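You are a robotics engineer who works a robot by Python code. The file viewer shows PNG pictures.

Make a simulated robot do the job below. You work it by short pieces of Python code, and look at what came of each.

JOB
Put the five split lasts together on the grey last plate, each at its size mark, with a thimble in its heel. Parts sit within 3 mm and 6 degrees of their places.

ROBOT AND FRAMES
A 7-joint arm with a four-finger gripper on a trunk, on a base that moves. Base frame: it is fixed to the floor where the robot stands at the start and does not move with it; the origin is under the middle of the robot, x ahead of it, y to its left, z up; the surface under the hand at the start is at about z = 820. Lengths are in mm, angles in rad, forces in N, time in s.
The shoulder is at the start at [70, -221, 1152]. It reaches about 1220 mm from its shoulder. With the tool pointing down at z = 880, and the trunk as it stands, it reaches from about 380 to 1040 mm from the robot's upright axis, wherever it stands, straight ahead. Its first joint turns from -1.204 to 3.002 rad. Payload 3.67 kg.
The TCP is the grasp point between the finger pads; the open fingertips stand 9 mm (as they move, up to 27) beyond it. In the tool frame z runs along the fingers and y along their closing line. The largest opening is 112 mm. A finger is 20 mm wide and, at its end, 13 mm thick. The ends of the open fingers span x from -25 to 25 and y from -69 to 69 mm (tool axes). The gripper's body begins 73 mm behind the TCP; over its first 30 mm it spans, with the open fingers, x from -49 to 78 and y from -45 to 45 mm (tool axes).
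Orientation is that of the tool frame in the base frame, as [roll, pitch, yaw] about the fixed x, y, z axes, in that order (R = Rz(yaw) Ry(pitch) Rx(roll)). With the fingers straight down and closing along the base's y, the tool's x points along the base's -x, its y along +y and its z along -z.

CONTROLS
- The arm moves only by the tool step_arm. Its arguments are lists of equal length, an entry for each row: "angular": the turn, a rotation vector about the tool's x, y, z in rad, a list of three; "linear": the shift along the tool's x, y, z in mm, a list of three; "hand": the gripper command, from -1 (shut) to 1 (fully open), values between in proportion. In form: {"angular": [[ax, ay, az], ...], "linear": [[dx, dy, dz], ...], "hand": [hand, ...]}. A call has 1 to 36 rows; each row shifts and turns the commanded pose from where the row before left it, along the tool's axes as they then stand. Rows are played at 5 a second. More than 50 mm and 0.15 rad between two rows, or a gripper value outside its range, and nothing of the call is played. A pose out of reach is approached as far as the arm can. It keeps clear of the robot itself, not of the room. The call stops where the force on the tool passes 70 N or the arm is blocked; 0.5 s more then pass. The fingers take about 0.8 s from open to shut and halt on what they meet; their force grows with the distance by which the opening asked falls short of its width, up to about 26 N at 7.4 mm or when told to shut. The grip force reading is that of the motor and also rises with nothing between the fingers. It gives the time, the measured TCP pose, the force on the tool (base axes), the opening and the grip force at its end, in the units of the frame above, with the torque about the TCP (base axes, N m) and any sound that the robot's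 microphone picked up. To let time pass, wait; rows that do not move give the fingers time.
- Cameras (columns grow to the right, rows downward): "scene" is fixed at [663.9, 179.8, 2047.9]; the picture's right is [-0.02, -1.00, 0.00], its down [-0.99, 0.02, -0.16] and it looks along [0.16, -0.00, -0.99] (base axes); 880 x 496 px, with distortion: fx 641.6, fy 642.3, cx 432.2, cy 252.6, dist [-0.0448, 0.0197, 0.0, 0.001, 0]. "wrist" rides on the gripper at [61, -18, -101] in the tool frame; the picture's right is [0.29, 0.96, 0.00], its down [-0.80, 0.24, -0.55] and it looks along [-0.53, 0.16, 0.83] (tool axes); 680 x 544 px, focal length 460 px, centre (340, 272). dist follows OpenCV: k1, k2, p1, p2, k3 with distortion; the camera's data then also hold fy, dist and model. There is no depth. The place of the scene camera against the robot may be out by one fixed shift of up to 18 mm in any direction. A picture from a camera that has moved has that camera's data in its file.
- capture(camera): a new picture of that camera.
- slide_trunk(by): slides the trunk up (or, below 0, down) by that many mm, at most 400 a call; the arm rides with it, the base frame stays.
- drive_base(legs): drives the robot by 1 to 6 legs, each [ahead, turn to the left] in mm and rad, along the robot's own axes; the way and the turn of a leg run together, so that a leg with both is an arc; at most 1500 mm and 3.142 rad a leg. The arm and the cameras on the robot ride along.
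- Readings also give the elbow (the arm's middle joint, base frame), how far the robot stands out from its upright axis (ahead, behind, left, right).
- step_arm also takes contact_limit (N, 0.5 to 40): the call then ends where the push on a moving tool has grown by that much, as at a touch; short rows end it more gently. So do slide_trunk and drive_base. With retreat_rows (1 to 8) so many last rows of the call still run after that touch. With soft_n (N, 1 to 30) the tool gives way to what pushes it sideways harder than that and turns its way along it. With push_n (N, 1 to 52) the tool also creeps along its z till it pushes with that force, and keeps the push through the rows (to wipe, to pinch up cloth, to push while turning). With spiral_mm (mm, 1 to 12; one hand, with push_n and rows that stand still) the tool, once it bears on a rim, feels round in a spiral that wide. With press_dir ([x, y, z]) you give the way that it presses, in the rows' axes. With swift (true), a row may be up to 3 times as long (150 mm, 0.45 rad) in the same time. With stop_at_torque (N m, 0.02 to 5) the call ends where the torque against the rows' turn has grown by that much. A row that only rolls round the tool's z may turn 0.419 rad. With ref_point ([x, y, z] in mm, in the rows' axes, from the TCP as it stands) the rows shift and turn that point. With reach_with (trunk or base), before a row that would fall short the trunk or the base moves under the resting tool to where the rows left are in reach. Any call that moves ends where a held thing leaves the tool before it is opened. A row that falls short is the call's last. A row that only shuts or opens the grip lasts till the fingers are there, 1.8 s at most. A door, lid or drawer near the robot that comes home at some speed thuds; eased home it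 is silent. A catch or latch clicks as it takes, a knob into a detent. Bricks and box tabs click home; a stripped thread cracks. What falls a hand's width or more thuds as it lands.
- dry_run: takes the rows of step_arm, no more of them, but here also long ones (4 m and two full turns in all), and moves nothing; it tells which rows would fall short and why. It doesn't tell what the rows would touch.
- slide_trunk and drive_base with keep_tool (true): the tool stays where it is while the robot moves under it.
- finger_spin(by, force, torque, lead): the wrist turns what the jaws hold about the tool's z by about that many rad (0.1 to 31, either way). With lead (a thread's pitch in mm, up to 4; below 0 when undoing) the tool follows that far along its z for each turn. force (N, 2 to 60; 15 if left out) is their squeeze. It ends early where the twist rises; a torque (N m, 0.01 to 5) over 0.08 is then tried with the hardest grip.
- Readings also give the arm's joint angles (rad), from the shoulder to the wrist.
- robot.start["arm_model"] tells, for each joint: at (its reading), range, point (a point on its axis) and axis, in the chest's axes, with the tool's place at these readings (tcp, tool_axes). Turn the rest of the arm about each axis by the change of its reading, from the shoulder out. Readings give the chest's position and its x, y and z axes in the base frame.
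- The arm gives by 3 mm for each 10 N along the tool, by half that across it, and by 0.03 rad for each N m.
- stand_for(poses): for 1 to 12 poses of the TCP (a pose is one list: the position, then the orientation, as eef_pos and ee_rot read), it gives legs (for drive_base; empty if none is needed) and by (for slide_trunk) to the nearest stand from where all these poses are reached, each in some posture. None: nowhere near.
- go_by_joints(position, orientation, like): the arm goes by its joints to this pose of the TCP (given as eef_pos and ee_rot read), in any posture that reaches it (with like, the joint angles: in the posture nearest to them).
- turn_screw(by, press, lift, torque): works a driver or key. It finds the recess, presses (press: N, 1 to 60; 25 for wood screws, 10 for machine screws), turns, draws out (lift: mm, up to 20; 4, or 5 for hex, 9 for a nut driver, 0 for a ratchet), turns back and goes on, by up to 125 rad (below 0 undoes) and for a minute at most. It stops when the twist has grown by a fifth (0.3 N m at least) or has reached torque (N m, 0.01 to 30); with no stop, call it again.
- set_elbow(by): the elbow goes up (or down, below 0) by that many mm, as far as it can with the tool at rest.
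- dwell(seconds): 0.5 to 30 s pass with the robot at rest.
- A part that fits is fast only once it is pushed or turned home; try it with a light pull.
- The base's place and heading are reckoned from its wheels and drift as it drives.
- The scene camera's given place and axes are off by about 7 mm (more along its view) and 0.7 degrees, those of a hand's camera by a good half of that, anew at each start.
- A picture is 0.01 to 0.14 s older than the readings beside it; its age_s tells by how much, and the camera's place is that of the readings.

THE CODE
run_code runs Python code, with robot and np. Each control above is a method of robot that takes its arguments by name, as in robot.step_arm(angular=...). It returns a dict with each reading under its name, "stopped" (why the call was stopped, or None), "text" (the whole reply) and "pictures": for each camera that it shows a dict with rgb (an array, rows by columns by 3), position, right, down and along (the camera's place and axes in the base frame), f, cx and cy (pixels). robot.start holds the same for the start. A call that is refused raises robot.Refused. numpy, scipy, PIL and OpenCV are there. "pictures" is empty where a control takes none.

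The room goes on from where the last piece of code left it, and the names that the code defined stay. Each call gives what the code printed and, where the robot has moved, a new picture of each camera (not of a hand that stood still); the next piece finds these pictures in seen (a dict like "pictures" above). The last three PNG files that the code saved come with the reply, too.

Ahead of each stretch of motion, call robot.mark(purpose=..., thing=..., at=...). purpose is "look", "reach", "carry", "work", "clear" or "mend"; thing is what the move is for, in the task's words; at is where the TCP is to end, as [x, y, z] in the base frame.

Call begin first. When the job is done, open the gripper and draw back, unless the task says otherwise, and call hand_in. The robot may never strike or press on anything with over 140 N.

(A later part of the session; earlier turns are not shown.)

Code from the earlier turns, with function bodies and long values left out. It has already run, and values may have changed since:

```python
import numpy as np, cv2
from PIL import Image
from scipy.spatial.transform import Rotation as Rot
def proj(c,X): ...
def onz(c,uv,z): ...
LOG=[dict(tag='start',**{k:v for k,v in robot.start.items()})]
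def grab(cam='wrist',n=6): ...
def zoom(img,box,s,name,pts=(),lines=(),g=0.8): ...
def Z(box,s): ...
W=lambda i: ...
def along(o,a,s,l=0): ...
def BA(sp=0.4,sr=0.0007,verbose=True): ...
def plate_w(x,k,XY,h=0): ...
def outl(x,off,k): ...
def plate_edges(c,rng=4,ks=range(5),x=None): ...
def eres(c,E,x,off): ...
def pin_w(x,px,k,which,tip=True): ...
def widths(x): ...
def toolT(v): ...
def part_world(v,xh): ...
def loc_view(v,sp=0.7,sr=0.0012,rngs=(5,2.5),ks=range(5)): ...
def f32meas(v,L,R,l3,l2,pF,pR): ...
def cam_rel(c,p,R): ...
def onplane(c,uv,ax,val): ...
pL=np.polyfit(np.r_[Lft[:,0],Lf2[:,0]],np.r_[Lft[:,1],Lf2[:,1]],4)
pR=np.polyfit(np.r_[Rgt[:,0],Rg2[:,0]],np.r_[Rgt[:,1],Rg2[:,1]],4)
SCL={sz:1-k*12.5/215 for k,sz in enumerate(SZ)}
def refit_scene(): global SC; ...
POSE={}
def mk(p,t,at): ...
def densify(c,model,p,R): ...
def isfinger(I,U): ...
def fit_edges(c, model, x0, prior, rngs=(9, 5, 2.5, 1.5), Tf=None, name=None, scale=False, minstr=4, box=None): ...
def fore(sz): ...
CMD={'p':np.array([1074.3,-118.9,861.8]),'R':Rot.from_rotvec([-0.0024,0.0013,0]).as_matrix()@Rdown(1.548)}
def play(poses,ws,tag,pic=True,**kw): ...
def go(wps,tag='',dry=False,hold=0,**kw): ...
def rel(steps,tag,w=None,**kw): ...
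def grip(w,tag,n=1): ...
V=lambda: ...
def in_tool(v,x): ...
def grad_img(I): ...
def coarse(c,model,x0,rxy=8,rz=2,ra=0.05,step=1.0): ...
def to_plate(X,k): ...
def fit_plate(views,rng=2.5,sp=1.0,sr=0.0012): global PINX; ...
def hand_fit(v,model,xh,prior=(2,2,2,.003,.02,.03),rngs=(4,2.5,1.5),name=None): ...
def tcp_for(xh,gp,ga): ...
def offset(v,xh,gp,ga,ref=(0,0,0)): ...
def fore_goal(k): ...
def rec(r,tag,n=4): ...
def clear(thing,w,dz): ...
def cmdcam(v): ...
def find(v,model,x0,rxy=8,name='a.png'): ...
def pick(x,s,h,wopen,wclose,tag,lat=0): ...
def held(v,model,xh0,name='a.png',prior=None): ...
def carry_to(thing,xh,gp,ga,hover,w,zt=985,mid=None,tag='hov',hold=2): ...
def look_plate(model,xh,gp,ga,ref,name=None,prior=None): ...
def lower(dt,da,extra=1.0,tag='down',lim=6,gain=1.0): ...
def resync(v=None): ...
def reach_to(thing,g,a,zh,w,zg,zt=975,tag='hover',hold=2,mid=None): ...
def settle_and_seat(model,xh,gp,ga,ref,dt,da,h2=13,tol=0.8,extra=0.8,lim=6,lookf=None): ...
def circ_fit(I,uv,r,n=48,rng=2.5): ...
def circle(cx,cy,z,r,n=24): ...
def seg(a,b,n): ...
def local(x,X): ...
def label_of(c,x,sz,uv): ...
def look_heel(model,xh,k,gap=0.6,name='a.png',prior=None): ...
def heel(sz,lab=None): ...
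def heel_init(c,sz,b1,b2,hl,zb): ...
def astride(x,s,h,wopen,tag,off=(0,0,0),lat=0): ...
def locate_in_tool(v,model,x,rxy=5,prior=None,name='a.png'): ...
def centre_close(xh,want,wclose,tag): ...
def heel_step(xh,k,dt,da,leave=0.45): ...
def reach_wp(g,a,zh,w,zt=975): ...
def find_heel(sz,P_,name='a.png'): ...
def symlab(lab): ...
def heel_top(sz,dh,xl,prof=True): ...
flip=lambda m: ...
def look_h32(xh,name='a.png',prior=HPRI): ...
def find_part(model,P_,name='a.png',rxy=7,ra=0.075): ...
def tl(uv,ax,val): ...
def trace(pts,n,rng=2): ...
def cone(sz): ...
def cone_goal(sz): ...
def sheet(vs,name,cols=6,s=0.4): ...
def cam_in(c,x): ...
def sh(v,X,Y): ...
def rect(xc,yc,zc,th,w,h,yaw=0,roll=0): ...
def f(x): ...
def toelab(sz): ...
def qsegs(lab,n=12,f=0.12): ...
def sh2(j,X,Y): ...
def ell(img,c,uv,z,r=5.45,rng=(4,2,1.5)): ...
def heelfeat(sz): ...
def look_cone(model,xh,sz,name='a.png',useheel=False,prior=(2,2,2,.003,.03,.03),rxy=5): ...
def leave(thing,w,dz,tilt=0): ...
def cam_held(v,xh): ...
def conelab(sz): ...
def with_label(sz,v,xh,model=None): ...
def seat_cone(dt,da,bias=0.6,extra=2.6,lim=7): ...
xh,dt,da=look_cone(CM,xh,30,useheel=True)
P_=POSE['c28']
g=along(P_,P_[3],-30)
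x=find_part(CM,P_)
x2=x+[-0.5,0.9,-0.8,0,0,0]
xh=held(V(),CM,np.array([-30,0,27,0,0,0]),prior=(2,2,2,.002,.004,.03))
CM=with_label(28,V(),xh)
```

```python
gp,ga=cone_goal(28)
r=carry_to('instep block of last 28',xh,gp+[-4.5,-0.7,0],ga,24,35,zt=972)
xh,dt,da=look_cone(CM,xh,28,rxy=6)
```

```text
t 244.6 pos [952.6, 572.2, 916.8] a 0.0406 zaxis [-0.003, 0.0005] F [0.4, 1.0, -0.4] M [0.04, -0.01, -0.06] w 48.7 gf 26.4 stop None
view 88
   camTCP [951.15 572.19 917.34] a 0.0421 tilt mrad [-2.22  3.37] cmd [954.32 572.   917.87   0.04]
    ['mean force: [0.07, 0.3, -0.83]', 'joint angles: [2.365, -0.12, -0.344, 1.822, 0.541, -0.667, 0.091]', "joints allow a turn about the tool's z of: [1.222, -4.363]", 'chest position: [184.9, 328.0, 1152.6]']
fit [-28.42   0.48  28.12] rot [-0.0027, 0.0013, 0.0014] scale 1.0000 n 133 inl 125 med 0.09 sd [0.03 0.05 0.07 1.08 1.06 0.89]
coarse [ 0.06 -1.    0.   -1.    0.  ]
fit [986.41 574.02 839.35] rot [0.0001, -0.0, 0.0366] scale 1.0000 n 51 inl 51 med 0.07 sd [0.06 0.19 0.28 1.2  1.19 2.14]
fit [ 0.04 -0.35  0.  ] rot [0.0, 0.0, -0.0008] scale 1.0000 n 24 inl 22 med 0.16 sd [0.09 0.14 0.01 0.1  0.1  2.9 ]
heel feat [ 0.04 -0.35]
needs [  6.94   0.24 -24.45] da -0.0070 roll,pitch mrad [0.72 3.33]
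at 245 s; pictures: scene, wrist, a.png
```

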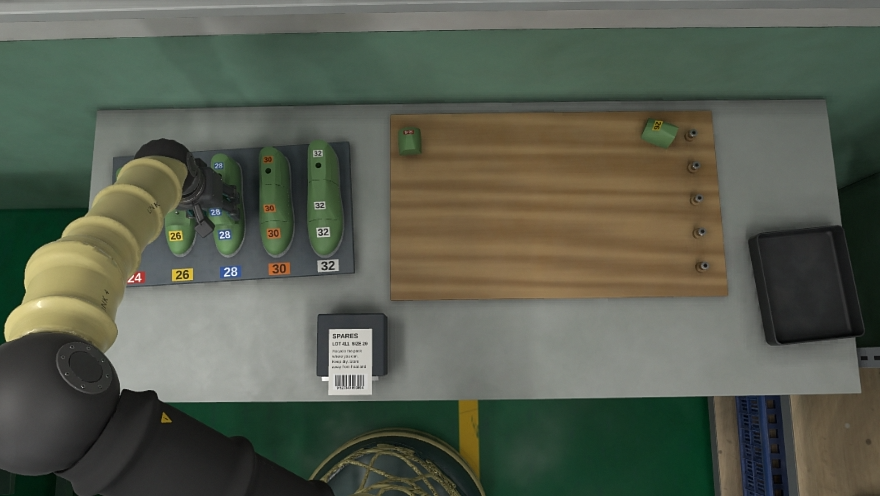

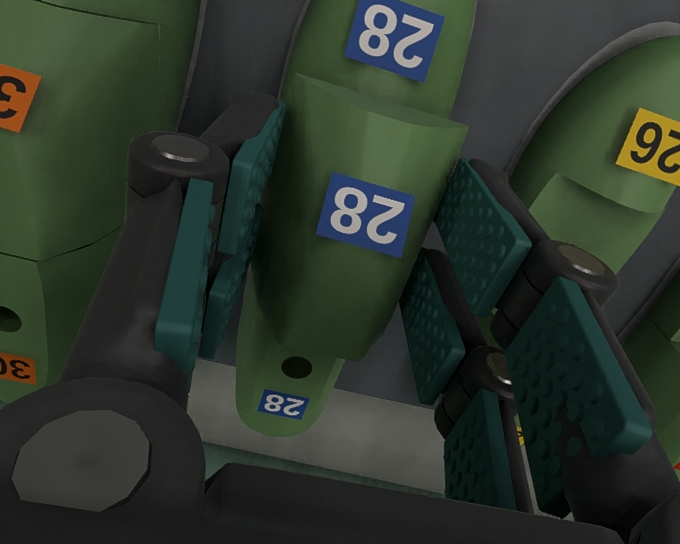

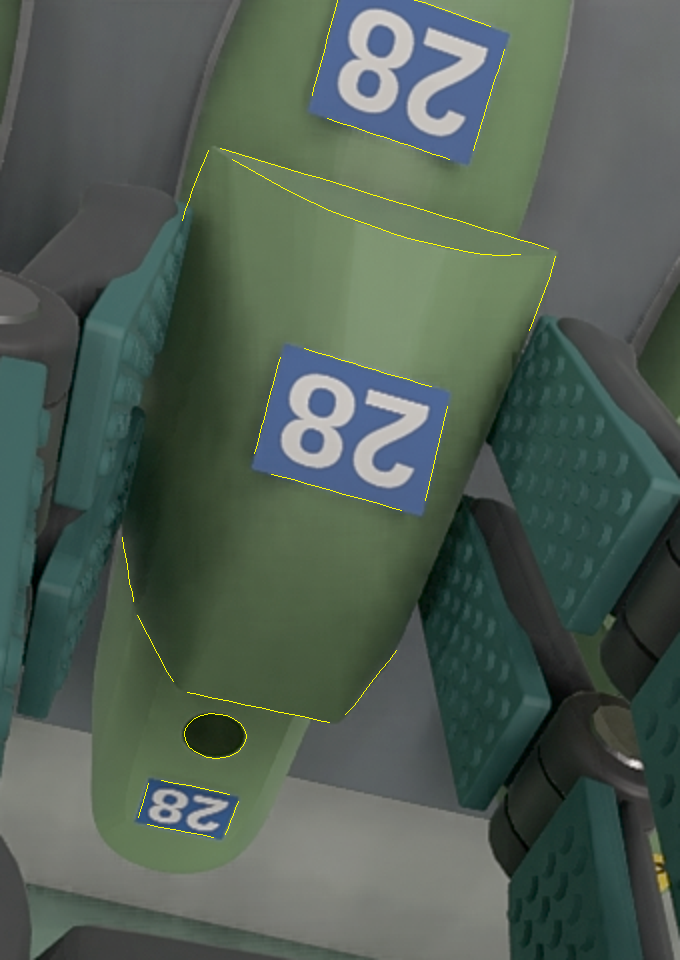

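```python
r=rel([(4.2,0.1,-2.4,-0.004),(2.3,0.0,-2.0,-0.003),(0,0,0,0)],'hov2',contact_limit=8)
xh,dt,da=look_cone(CM,xh,28,useheel=True)
```

```text
t 245.4 pos [958.3, 572.6, 912.4] a 0.0306 zaxis [0.0059, 0.0038] F [-0.4, 0.6, -1.1] M [-0.01, 0.0, 0.02] w 48.7 gf 25.6 stop None
view 89
   camTCP [958.28 573.9  912.07] a 0.0332 tilt mrad [4.2  0.89] cmd [960.82 572.1  913.47   0.03]
    ['joint angles: [2.353, -0.117, -0.347, 1.808, 0.543, -0.66, 0.098]', "joints allow a turn about the tool's z of: [1.222, -4.363]", 'chest position: [184.9, 328.0, 1152.6]']
fit [-28.38   0.44  28.09] rot [-0.0033, 0.0018, 0.0011] scale 1.0000 n 130 inl 118 med 0.08 sd [0.03 0.05 0.08 1.13 1.07 0.93]
coarse [ 0.05  0.    1.   -2.    0.  ]
fit [986.8  574.86 838.82] rot [0.0005, -0.0001, 0.0339] scale 1.0000 n 82 inl 80 med 0.15 sd [0.06 0.07 0.06 1.18 1.1  0.56]
fit [0.14 0.06 0.  ] rot [0.0, 0.0, -0.0005] scale 1.0000 n 24 inl 22 med 0.11 sd [0.08 0.14 0.01 0.1  0.1  2.89]
heel feat [0.14 0.06]
needs [  0.04  -0.44 -19.77] da -0.0004 roll,pitch mrad [-2.53 -2.39]
at 245 s; pictures: scene, wrist, a.png
```

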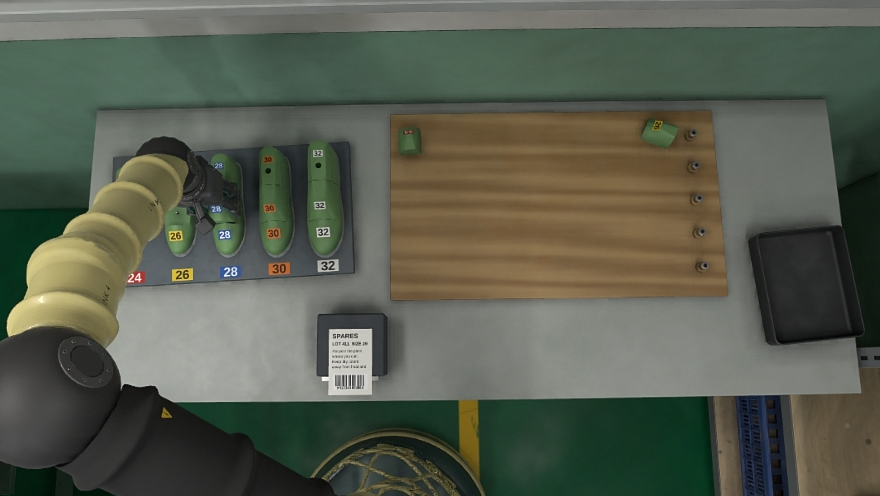

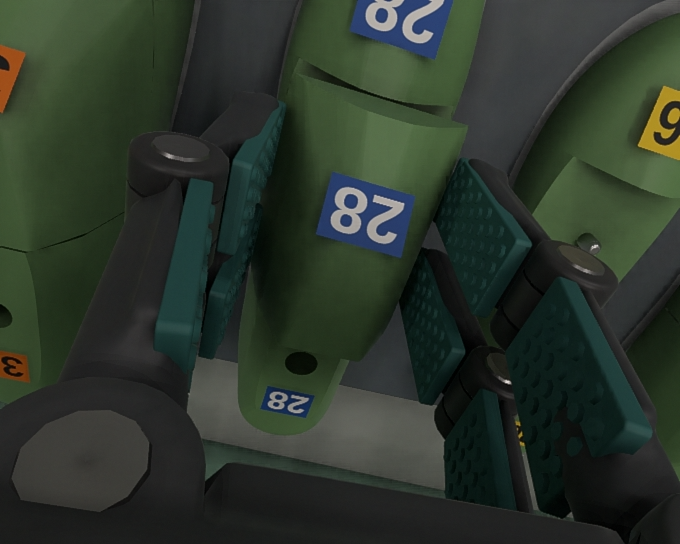

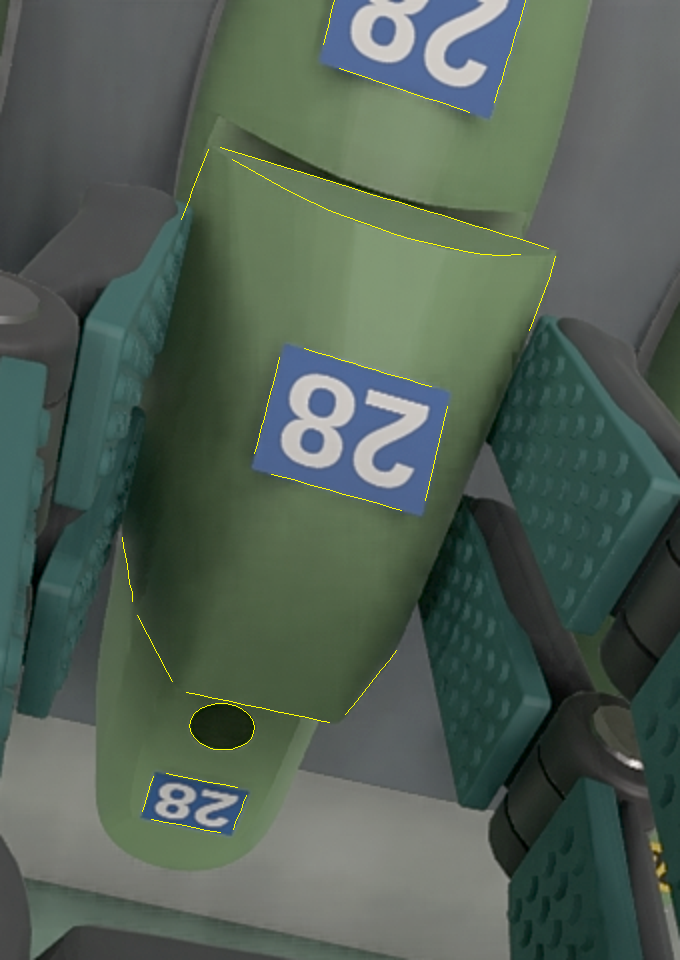

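```python
r=seat_cone(dt,da,bias=0.45,extra=3.0)
xh,dt,da=look_cone(CM,xh,28,useheel=True)
```

```text
t 248.1 pos [960.3, 572.4, 891.4] a 0.0316 zaxis [0.0029, 0.0027] F [-1.3, 0.5, 1.2] M [0.04, 0.03, -0.03] w 48.7 gf 26.2 stop stopped in row 9: the force on the tool changed by as much as was asked; the commanded pose now lies on the row's line, as far along as the tool got
view 90
   camTCP [960.06 573.02 891.66] a 0.0317 tilt mrad [0.71 0.98] cmd [961.32 571.67 890.69   0.03]
    ['joint angles: [2.323, -0.103, -0.337, 1.801, 0.546, -0.635, 0.094]', "joints allow a turn about the tool's z of: [1.571, -4.363]", 'chest position: [184.9, 328.0, 1152.6]']
fit [-28.4    0.34  28.27] rot [-0.0031, 0.0035, -0.0016] scale 1.0000 n 128 inl 111 med 0.13 sd [0.05 0.05 0.07 1.12 1.27 0.96]
coarse [ 0.04  1.    0.   -2.    0.  ]
fit [987.56 573.82 838.79] rot [0.0008, 0.0003, 0.0319] scale 1.0000 n 84 inl 71 med 0.24 sd [0.06 0.07 0.05 1.18 1.04 0.55]
fit [0.11 0.08 0.  ] rot [-0.0, -0.0, 0.0006] scale 1.0000 n 24 inl 24 med 0.11 sd [0.08 0.14 0.01 0.1  0.1  2.87]
heel feat [0.11 0.08]
needs [-0.89 -0.52  0.76] da 0.0018 roll,pitch mrad [-2.12  2.71]
at 248 s; pictures: scene, wrist, a.png
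```

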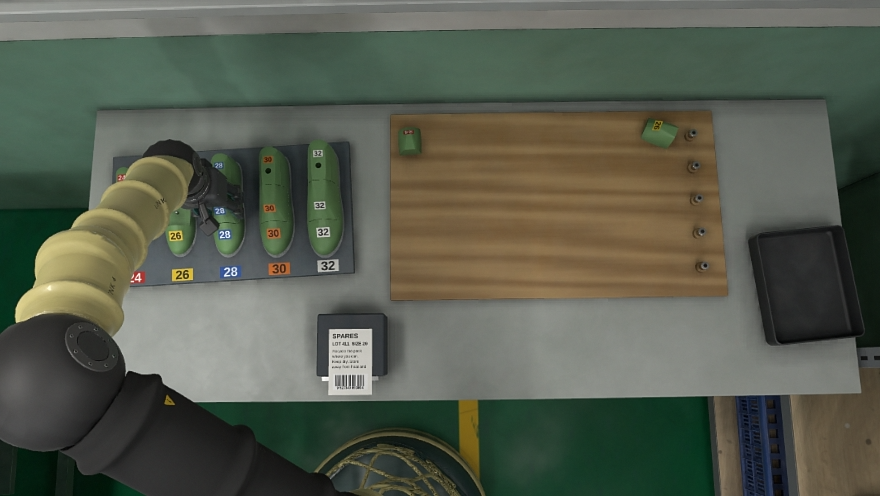

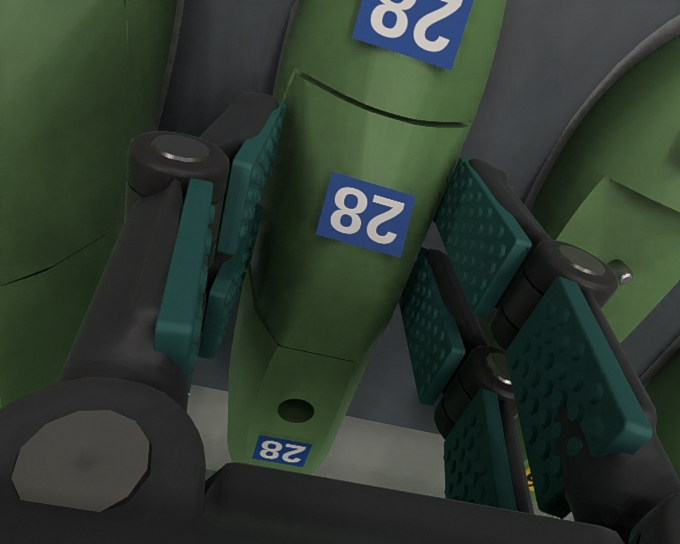

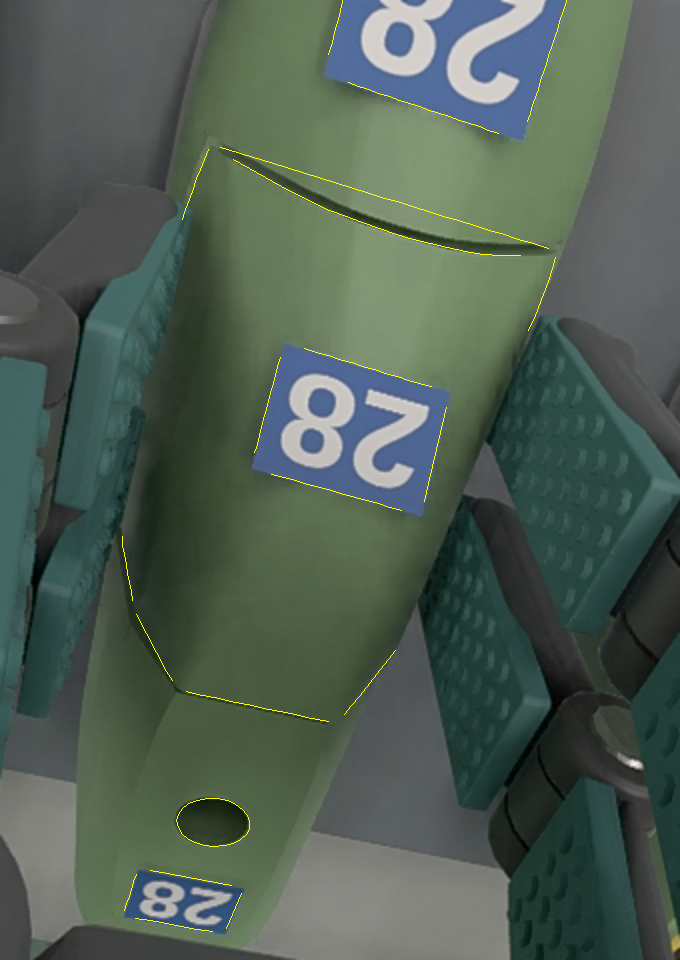

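```python
am=robot.start['arm_model']; print(am)
for uv in [(582,31),(660,30),(660,10),(660,2)]: print(uv,onplane(SC,uv,0,1160))
for z in (1150,1200,1250): print(z,onz(SC,[(582,43),(604,62)],z))
S_=grab('scene')['rgb']; zoom(S_,(560,0,780,180),5,'a.png',g=0.8)
Image.fromarray(W(46)['rgb']).resize((1020,816),Image.BICUBIC).save('b.png'); print(LOG[46]['eef_pos'],LOG[46]['ee_rot'])
```

```text
{'at': [2.72359, -0.11711, 0.64734, 1.75301, -0.19164, -0.99274, 0.74473], 'range': [[-1.15192, 2.96706], [-0.40143, 2.56563], [-2.56563, 2.56563], [0.03491, 2.51327], [-2.86234, 2.86234], [-2.00713, 2.00713], [-3.00197, 3.00197]], 'point': [[69.8, -136.0, 0.1], [69.8, -221.4, 0.1], [132.7, -203.1, 141.7], [305.0, -138.6, 457.9], [418.7, -43.2, 404.1], [619.7, 142.1, 225.8], [619.7, 142.1, 170.8]], 'axis': [[0.0, -1.0, 0.0001], [0.914, 0.0, -0.4057], [0.4029, 0.117, 0.9077], [-0.589, 0.7923, 0.1593], [0.6158, 0.5677, -0.5463], [0.6779, -0.7351, 0.0002], [0.0002, -0.0001, -1.0]], 'slides': [False, False, False, False, False, False, False], 'tcp': [619.8, 142.0, 4.3], 'tool_axes': [[-1.0, -0.0001, -0.0002], [-0.0001, 1.0, -0.0001], [0.0002, -0.0001, -1.0]]}
(582, 31) [[1160.    -64.47 1110.91]]
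(660, 30) [[1160.   -188.84 1106.17]]
(660, 10) [[1160.   -168.82 1165.96]]
(660, 2) [[1160.   -161.45 1187.99]]
1150 [[1119.38  -52.81 1150.  ]
 [1087.73  -83.08 1150.  ]]
1200 [[1093.41  -39.98 1200.  ]
 [1063.54  -68.54 1200.  ]]
1250 [[1067.44  -27.14 1250.  ]
 [1039.35  -54.   1250.  ]]
[922.9, -199.7, 925.1] [3.141, 0.001, 1.787]
at 248 s; pictures: a.png, b.png
```

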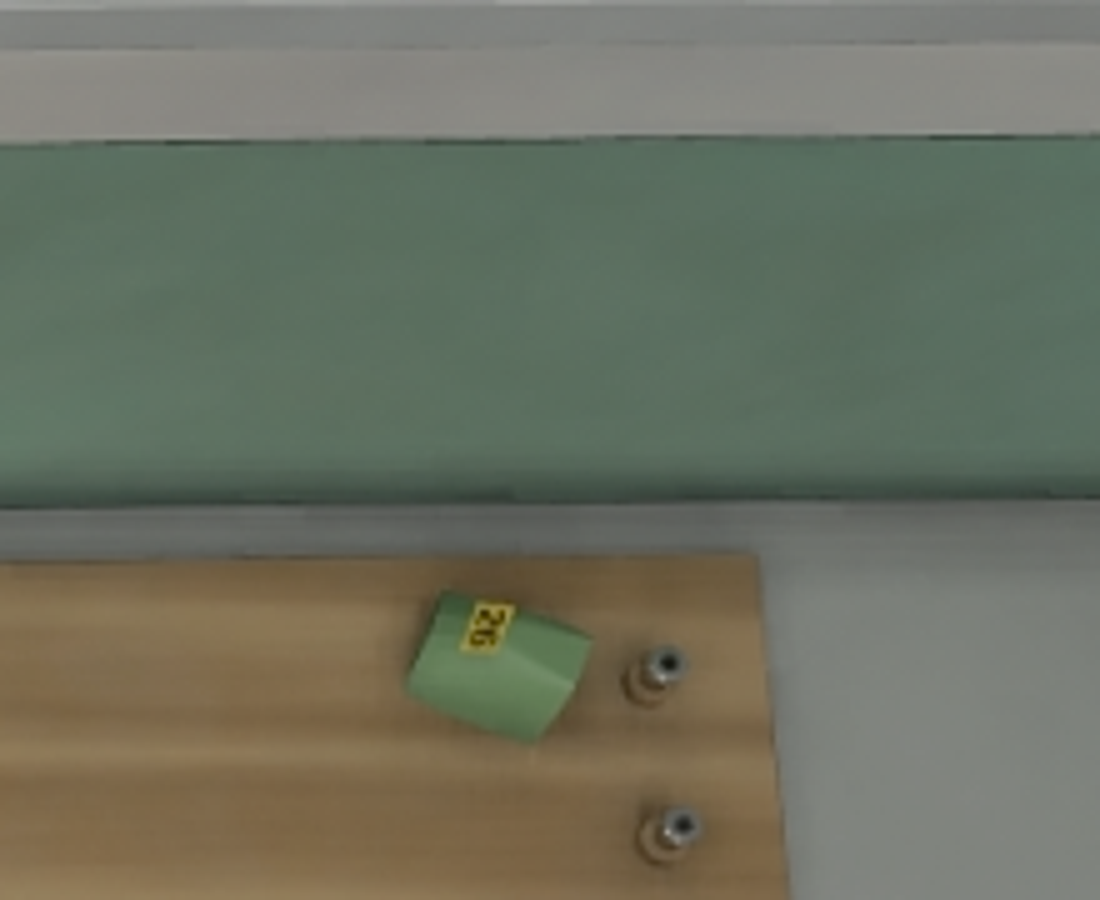

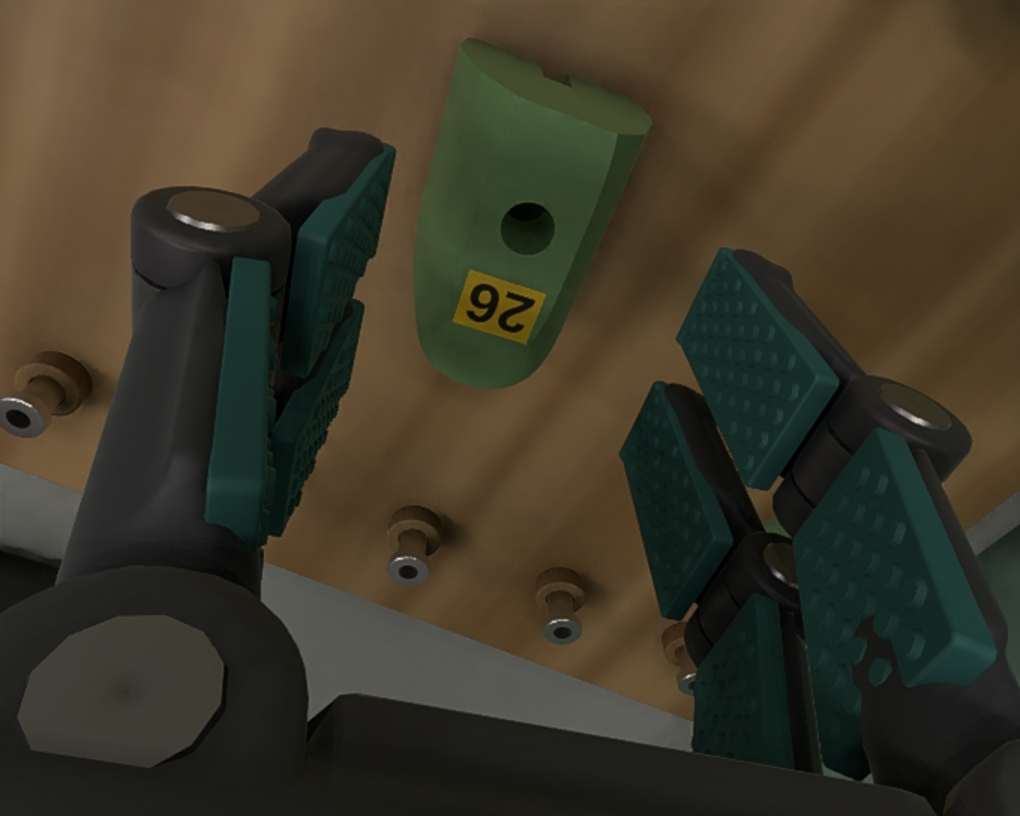

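```python
Ssc=dict(SC,rgb=grab('scene',6)['rgb'])
def cone_out(sz):
    s=SCL[sz]; xs=np.linspace(-64,-3,22)
    return [cone(sz)[0],cone(sz)[4]]+[np.c_[xs,np.polyval(pL,xs),0*xs]*s,np.c_[xs,np.polyval(pR,xs),0*xs]*s]+qsegs(conelab(sz),8)
z1=Z((560,0),5)
print(onz(Ssc,[z1(445,592),z1(408,690)],830.5),onz(Ssc,[z1(487,626)],830.5+32))
P_=POSE['c26']; x=fit_edges(Ssc,qsegs(conelab(26),8)+[cone(26)[0]],np.r_[P_[:2],830.5,0,0,P_[3]],[4,4,.1,1e-3,1e-3,.1],rngs=(3,2,1.5))
R_=Rot.from_euler('z',x[5]).as_matrix(); zoom(Ssc['rgb'],(630,105,710,160),10,'a.png',lines=[proj(Ssc,l@R_.T+x[:3]) for l in cone_out(26)+cone(26)[4:]]); X26=x
x=np.r_[1064,221.5,830.5,0,0,np.pi]
x=fit_edges(Ssc,qsegs(conelab(24),8)+[cone(24)[4]]+cone_out(24)[2:4],x,[4,4,.1,1e-3,1e-3,.1],rngs=(3,2,1.5))
R_=Rot.from_euler('z',x[5]).as_matrix(); zoom(Ssc['rgb'],(380,115,440,165),12,'b.png',lines=[proj(Ssc,l@R_.T+x[:3]) for l in cone_out(24)+cone(24)[4:]]); X24=x
```

```text
[[1120.08 -254.52  830.5 ]
 [1079.91 -235.94  830.5 ]] [[1093.47 -258.05  862.5 ]]
fit [1077.79 -295.21  830.5 ] rot [-0.0001, -0.0002, -2.0191] scale 1.0000 n 54 inl 41 med 0.48 sd [ 0.63  0.35  0.1   1.    1.   16.12]
fit [1062.15  220.44  830.5 ] rot [0.0, -0.0001, 3.1826] scale 1.0000 n 90 inl 70 med 0.18 sd [ 0.21  0.33  0.1   1.    1.   10.94]
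at 248 s; pictures: a.png, b.png
```

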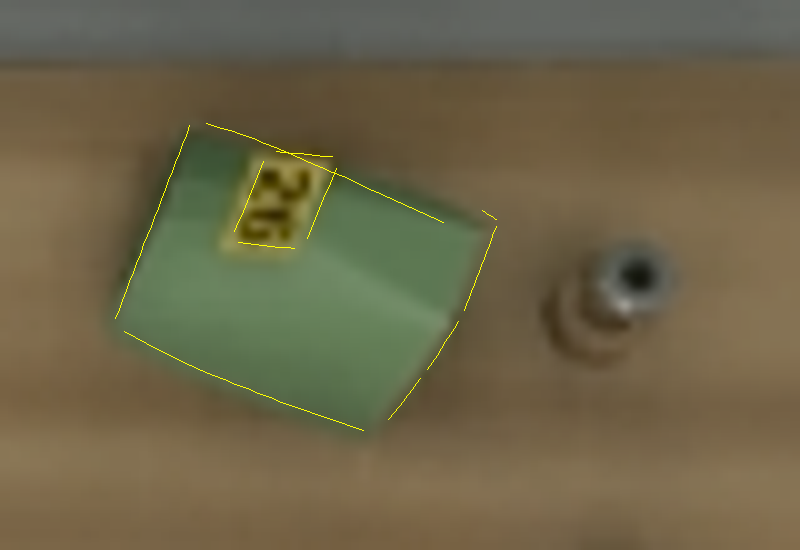

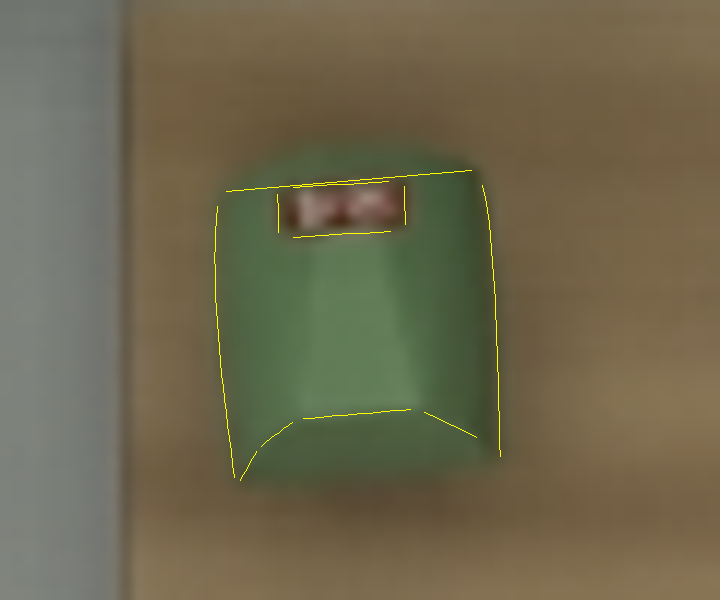

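```python
r=leave('instep block of last 28',62,44)
P_=np.array([1077.3,-294,830,-2.03]); g=along(P_,P_[3],-26.5,-1)
mk('reach','instep block of last 26',(*g,857)); p=CMD['p']
wp=[(p[0]+1,p[1]-12,958,0.0,62),(990,200,968,-0.85,62),(1055,-200,935,-1.85,62),(g[0]-3,g[1]+4,914,-2.02,62),(*g,902,P_[3],62)]
go(wp,dry=True,blend=45,acc=13)
```

```text
t 249.4 pos [960.2, 570.7, 935.1] a 0.0316 zaxis [0.0029, 0.0027] F [-0.3, 0.9, 0.7] M [0.03, 0.02, 0.01] w 62.5 gf 0.1 stop None
    ['joint angles: [2.386, -0.117, -0.354, 1.808, 0.522, -0.695, 0.11]', "joints allow a turn about the tool's z of: [1.047, -4.363]", 'chest position: [185.2, 327.9, 1152.5]']
23 every row is in reach
at 249 s; pictures: scene, wrist
```

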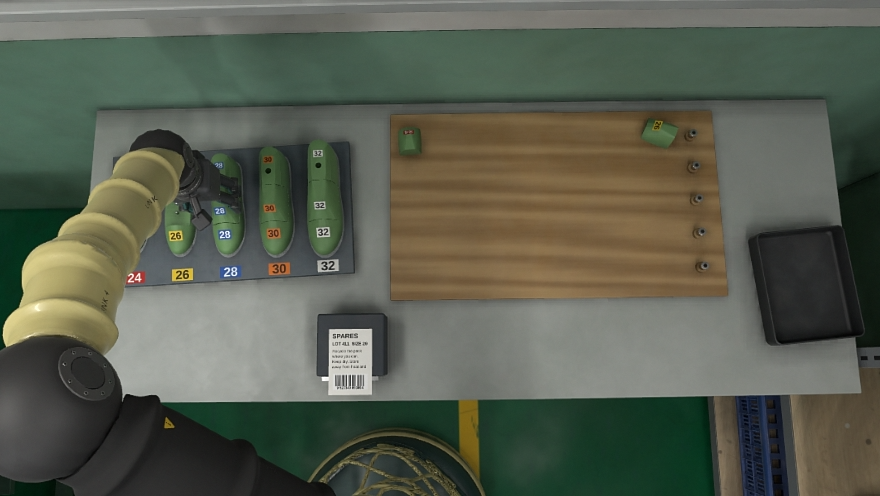

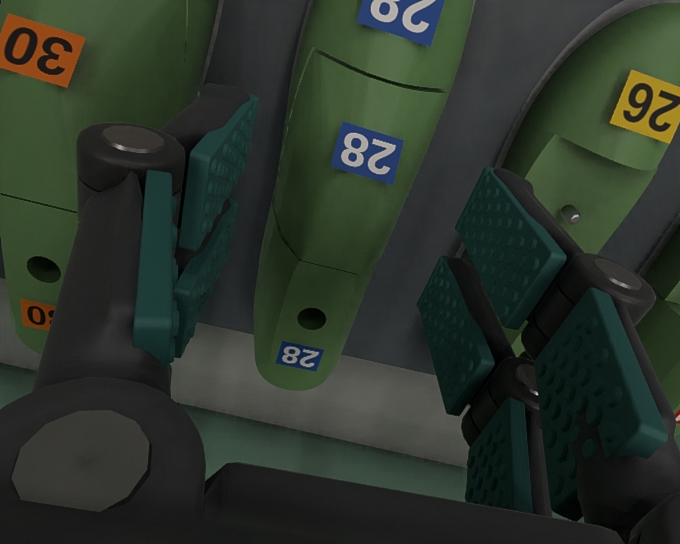

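```python
wp=[(p[0]+1,p[1]-12,958,0.0,62),(990,200,968,-0.85,62),(1050,-200,935,-1.85,62),(g[0]-7,g[1]+5,914,-2.02,62),(g[0]-3,g[1]+1,902,P_[3],62)]
r=go(wp,'c26 hover',blend=45,acc=13,hold=3)
CM=cone(26); x=find_part(CM,P_)
```

```text
t 256.1 pos [1090.0, -268.7, 899.4] a -2.0306 zaxis [0.0037, -0.0007] F [0.1, 1.0, 0.8] M [0.03, -0.01, 0.01] w 62.3 gf 0.2 stop None
view 92
   camTCP [1088.55 -267.87  899.16] a -2.0304 tilt mrad [3.04 0.14] cmd [1085.15 -268.8   902.     -2.03]
    ['mean force: [-0.01, 0.15, -0.22]', 'joint angles: [2.286, 0.764, -1.304, 1.363, 0.806, -0.99, 0.948]', "joints allow a turn about the tool's z of: [2.094, -4.538]", 'chest position: [203.7, 304.8, 1155.8]']
coarse [ 0.06 -2.    2.   -1.    0.  ]
fit [1075.21 -291.75  829.91] rot [0.0, -0.0008, -2.0258] scale 1.0000 n 91 inl 78 med 0.21 sd [0.06 0.05 0.12 0.5  1.72 1.46]
at 256 s; pictures: scene, wrist, a.png
```

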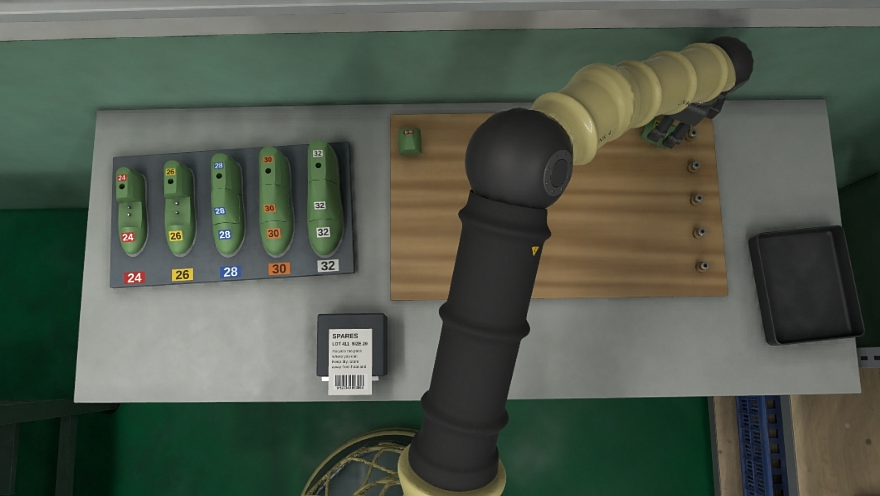

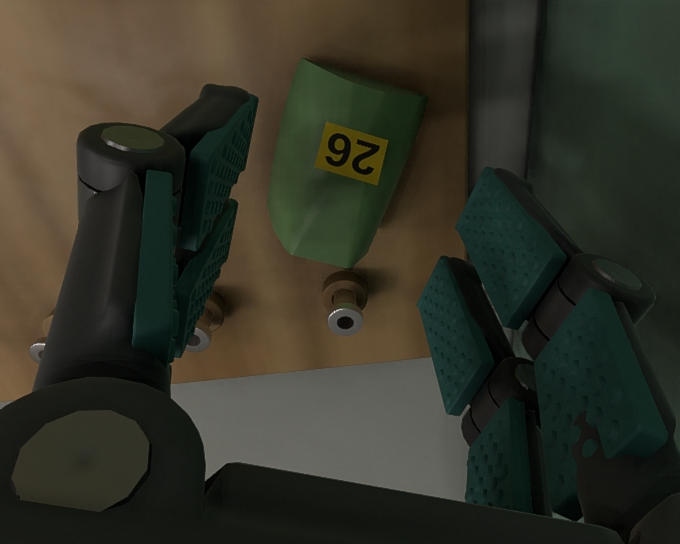

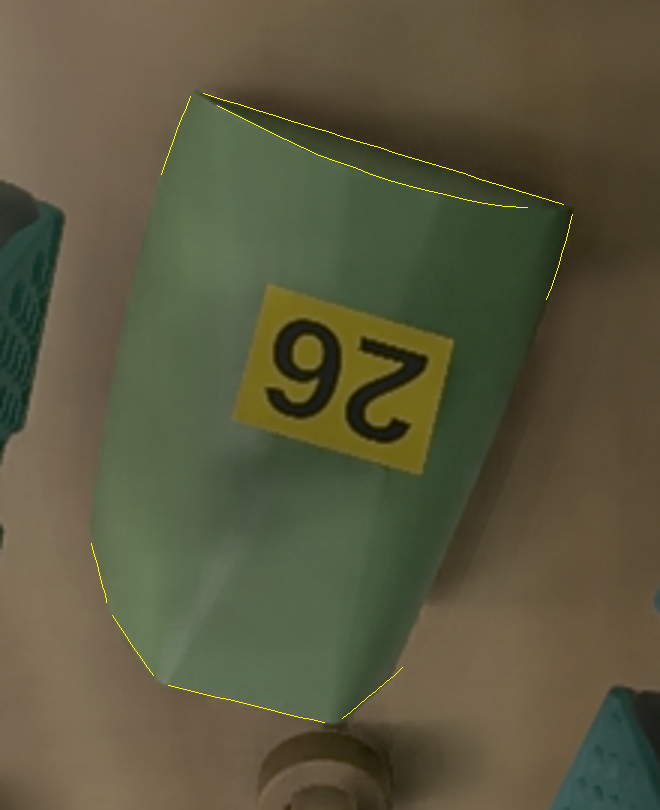

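```python
x2=x+[-1.8,-0.4,0,0,0,0]
r=pick(x2,-27,29.3,62,32,'c26 closed')
xh=held(V(),CM,np.array([-27,0,27.5,0,0,0]),prior=(2,2,2,.002,.004,.03)); CM=with_label(26,V(),xh)
```

```text
t 258.6 pos [1087.1, -268.1, 858.5] a -2.0256 zaxis [0.0032, -0.0016] F [-0.5, 0.8, -0.4] M [0.05, 0.01, -0.01] w 46.8 gf 25.5 stop None
view 93
   camTCP [1087.95 -268.24  857.76] a -2.0252 tilt mrad [3.79 0.04] cmd [1085.28 -267.89  859.21   -2.03]
    ['mean force: [-0.3, 0.07, 0.3]', 'joint angles: [2.257, 0.805, -1.244, 1.358, 0.808, -0.934, 0.941]', "joints allow a turn about the tool's z of: [2.094, -4.538]", 'chest position: [203.6, 304.8, 1155.8]']
coarse [ 0.06  0.   -1.    1.    0.  ]
fit [-27.45   0.29  25.3 ] rot [-0.0011, -0.0011, -0.0058] scale 1.0000 n 93 inl 78 med 0.29 sd [0.04 0.05 0.08 1.8  2.1  1.19]
label shift [-0.07  0.02 -0.05] 20.38043852763466 15.047881036909475
at 259 s; pictures: scene, wrist, a.png
```

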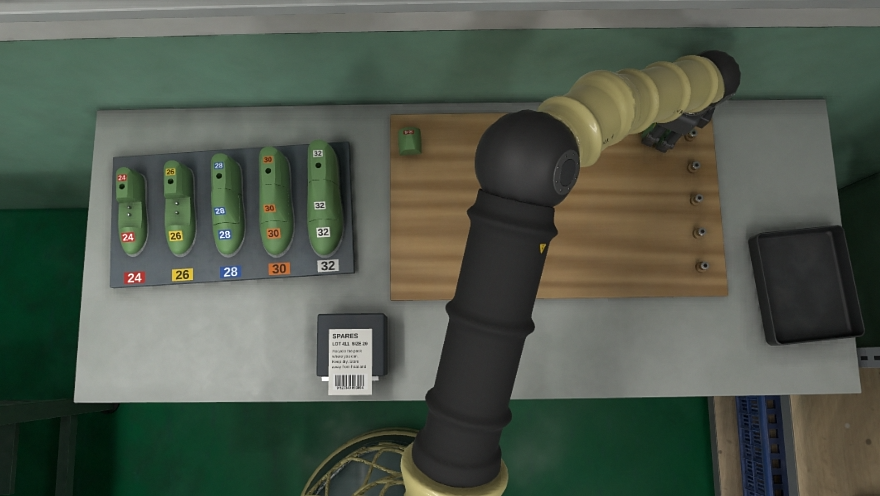

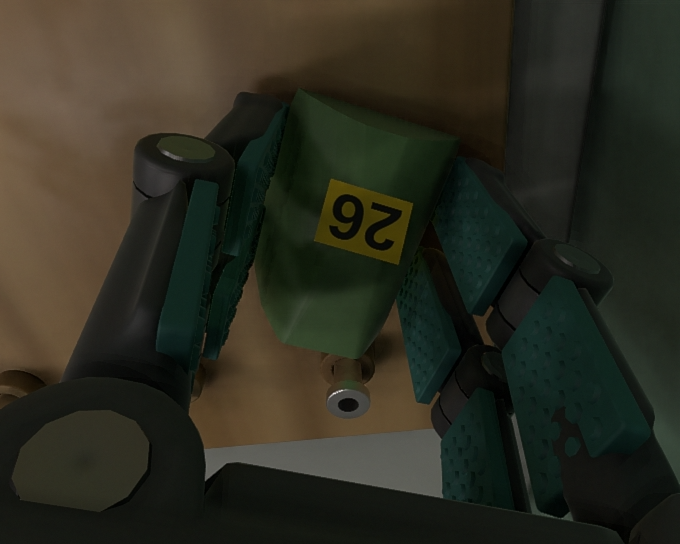

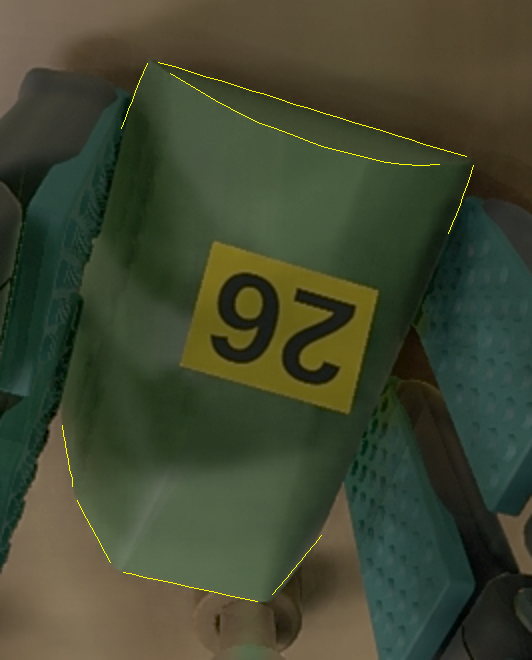

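```python
gp,ga=cone_goal(26); t,a=tcp_for(xh,gp+[-4,-0.5,0],ga); mk('carry','instep block of last 26',t); p=CMD['p']; hv=23
wp=[(p[0]-2,p[1]+2,895,-2.025,32),(1050,-200,940,-1.85,32),(990,250,975,-0.85,32),(t[0],t[1]-10,955,a-0.02,32),(t[0],t[1],t[2]+hv+14,a,32),(t[0],t[1],t[2]+hv,a,32)]
r=go(wp,'c26 hov',blend=45,acc=13,hold=2)
xh,dt,da=look_cone(CM,xh,26,rxy=6)
```

```text
t 265.4 pos [950.7, 666.6, 911.6] a 0.0396 zaxis [-0.0009, -0.0026] F [-0.8, -0.8, -1.2] M [0.0, -0.02, 0.01] w 46.8 gf 25.8 stop None
view 94
   camTCP [949.64 666.78 910.44] a 0.0419 tilt mrad [-0.41 -1.63] cmd [952.47 665.66 912.38   0.03]
    ['mean force: [-0.09, 0.09, -0.64]', 'joint angles: [2.292, -0.216, -0.314, 1.669, 0.564, -0.752, 0.216]', "joints allow a turn about the tool's z of: [0.698, -4.363]", 'chest position: [184.1, 327.0, 1151.7]']
fit [-27.41   0.28  25.46] rot [-0.001, 0.0012, -0.0058] scale 1.0000 n 135 inl 118 med 0.12 sd [0.04 0.05 0.07 1.19 1.16 1.07]
coarse [ 0.06 -1.   -1.   -2.    0.  ]
fit [982.93 666.6  838.84] rot [0.0001, 0.0002, 0.0268] scale 1.0000 n 62 inl 62 med 0.11 sd [0.05 0.17 0.25 1.2  1.19 2.06]
fit [-0.15 -0.07  0.  ] rot [0.0, -0.0, 0.0002] scale 1.0000 n 24 inl 24 med 0.22 sd [0.08 0.13 0.01 0.1  0.1  2.9 ]
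heel feat [-0.15 -0.07]
needs [  5.92  -1.33 -22.4 ] da -0.0094 roll,pitch mrad [-2.61  1.67]
at 265 s; pictures: scene, wrist, a.png
```

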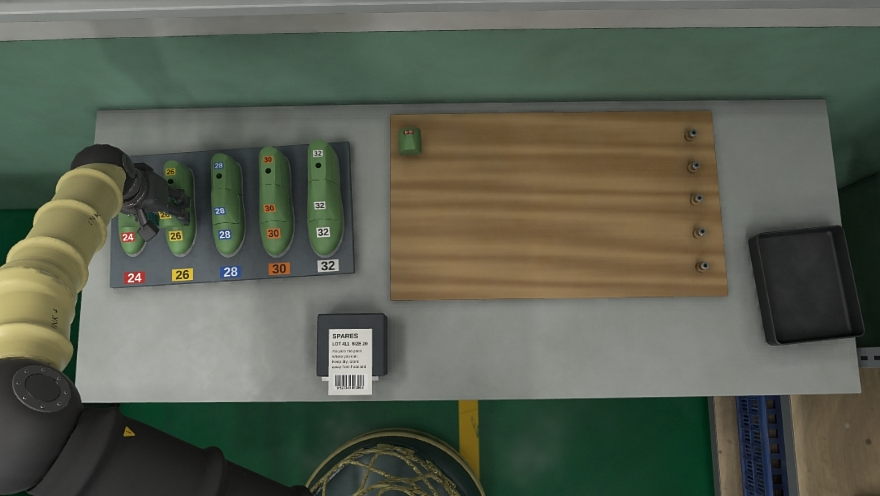

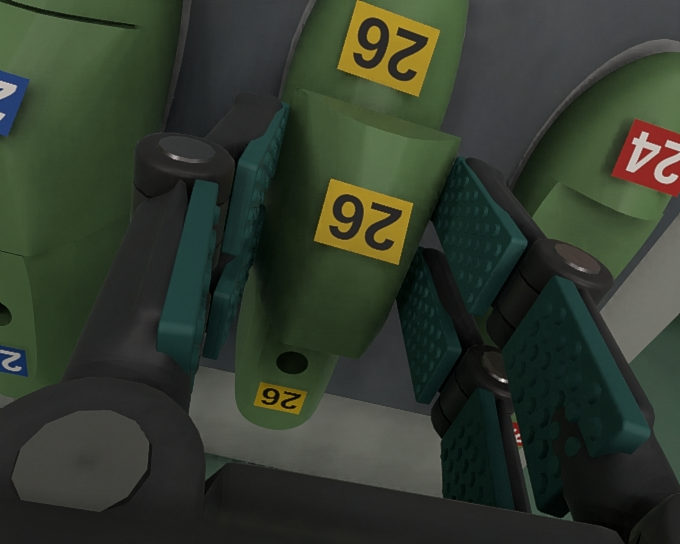

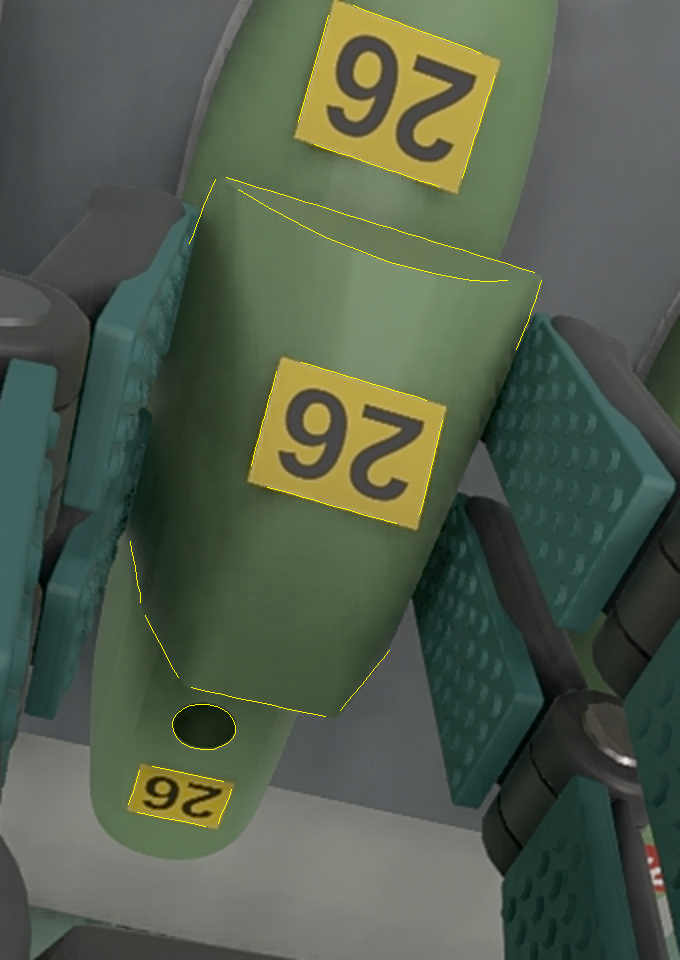

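```python
r=rel([(3.7,-1.0,-2.0,-0.005),(2.1,-0.6,-1.7,-0.003),(0,0,0,0)],'hov2',contact_limit=8)
xh,dt,da=look_cone(CM,xh,26,useheel=True)
```

```text
t 266.2 pos [956.8, 665.1, 907.0] a 0.0326 zaxis [-0.0019, -0.0037] F [0.3, 0.0, -1.6] M [-0.04, -0.03, 0.02] w 46.8 gf 25.7 stop None
view 95
   camTCP [955.84 665.19 907.14] a 0.0334 tilt mrad [-0.19 -2.38] cmd [958.27 664.06 908.68   0.03]
    ['joint angles: [2.281, -0.209, -0.319, 1.658, 0.564, -0.754, 0.22]', "joints allow a turn about the tool's z of: [0.698, -4.363]", 'chest position: [184.1, 326.9, 1151.7]']
fit [-27.36   0.22  25.37] rot [-0.0015, 0.0015, -0.0063] scale 1.0000 n 139 inl 126 med 0.10 sd [0.03 0.05 0.07 1.16 1.14 0.99]
coarse [ 0.05  0.    0.   -2.    0.  ]
fit [983.28 666.71 839.04] rot [0.0004, -0.0004, 0.0265] scale 1.0000 n 92 inl 91 med 0.17 sd [0.06 0.07 0.06 1.18 1.07 0.55]
fit [0.17 0.01 0.  ] rot [0.0, -0.0, 0.0003] scale 1.0000 n 24 inl 24 med 0.35 sd [0.08 0.13 0.01 0.1  0.1  2.9 ]
heel feat [0.17 0.01]
needs [  0.11   0.46 -18.98] da -0.0005 roll,pitch mrad [-3.86  1.73]
at 266 s; pictures: scene, wrist, a.png
```

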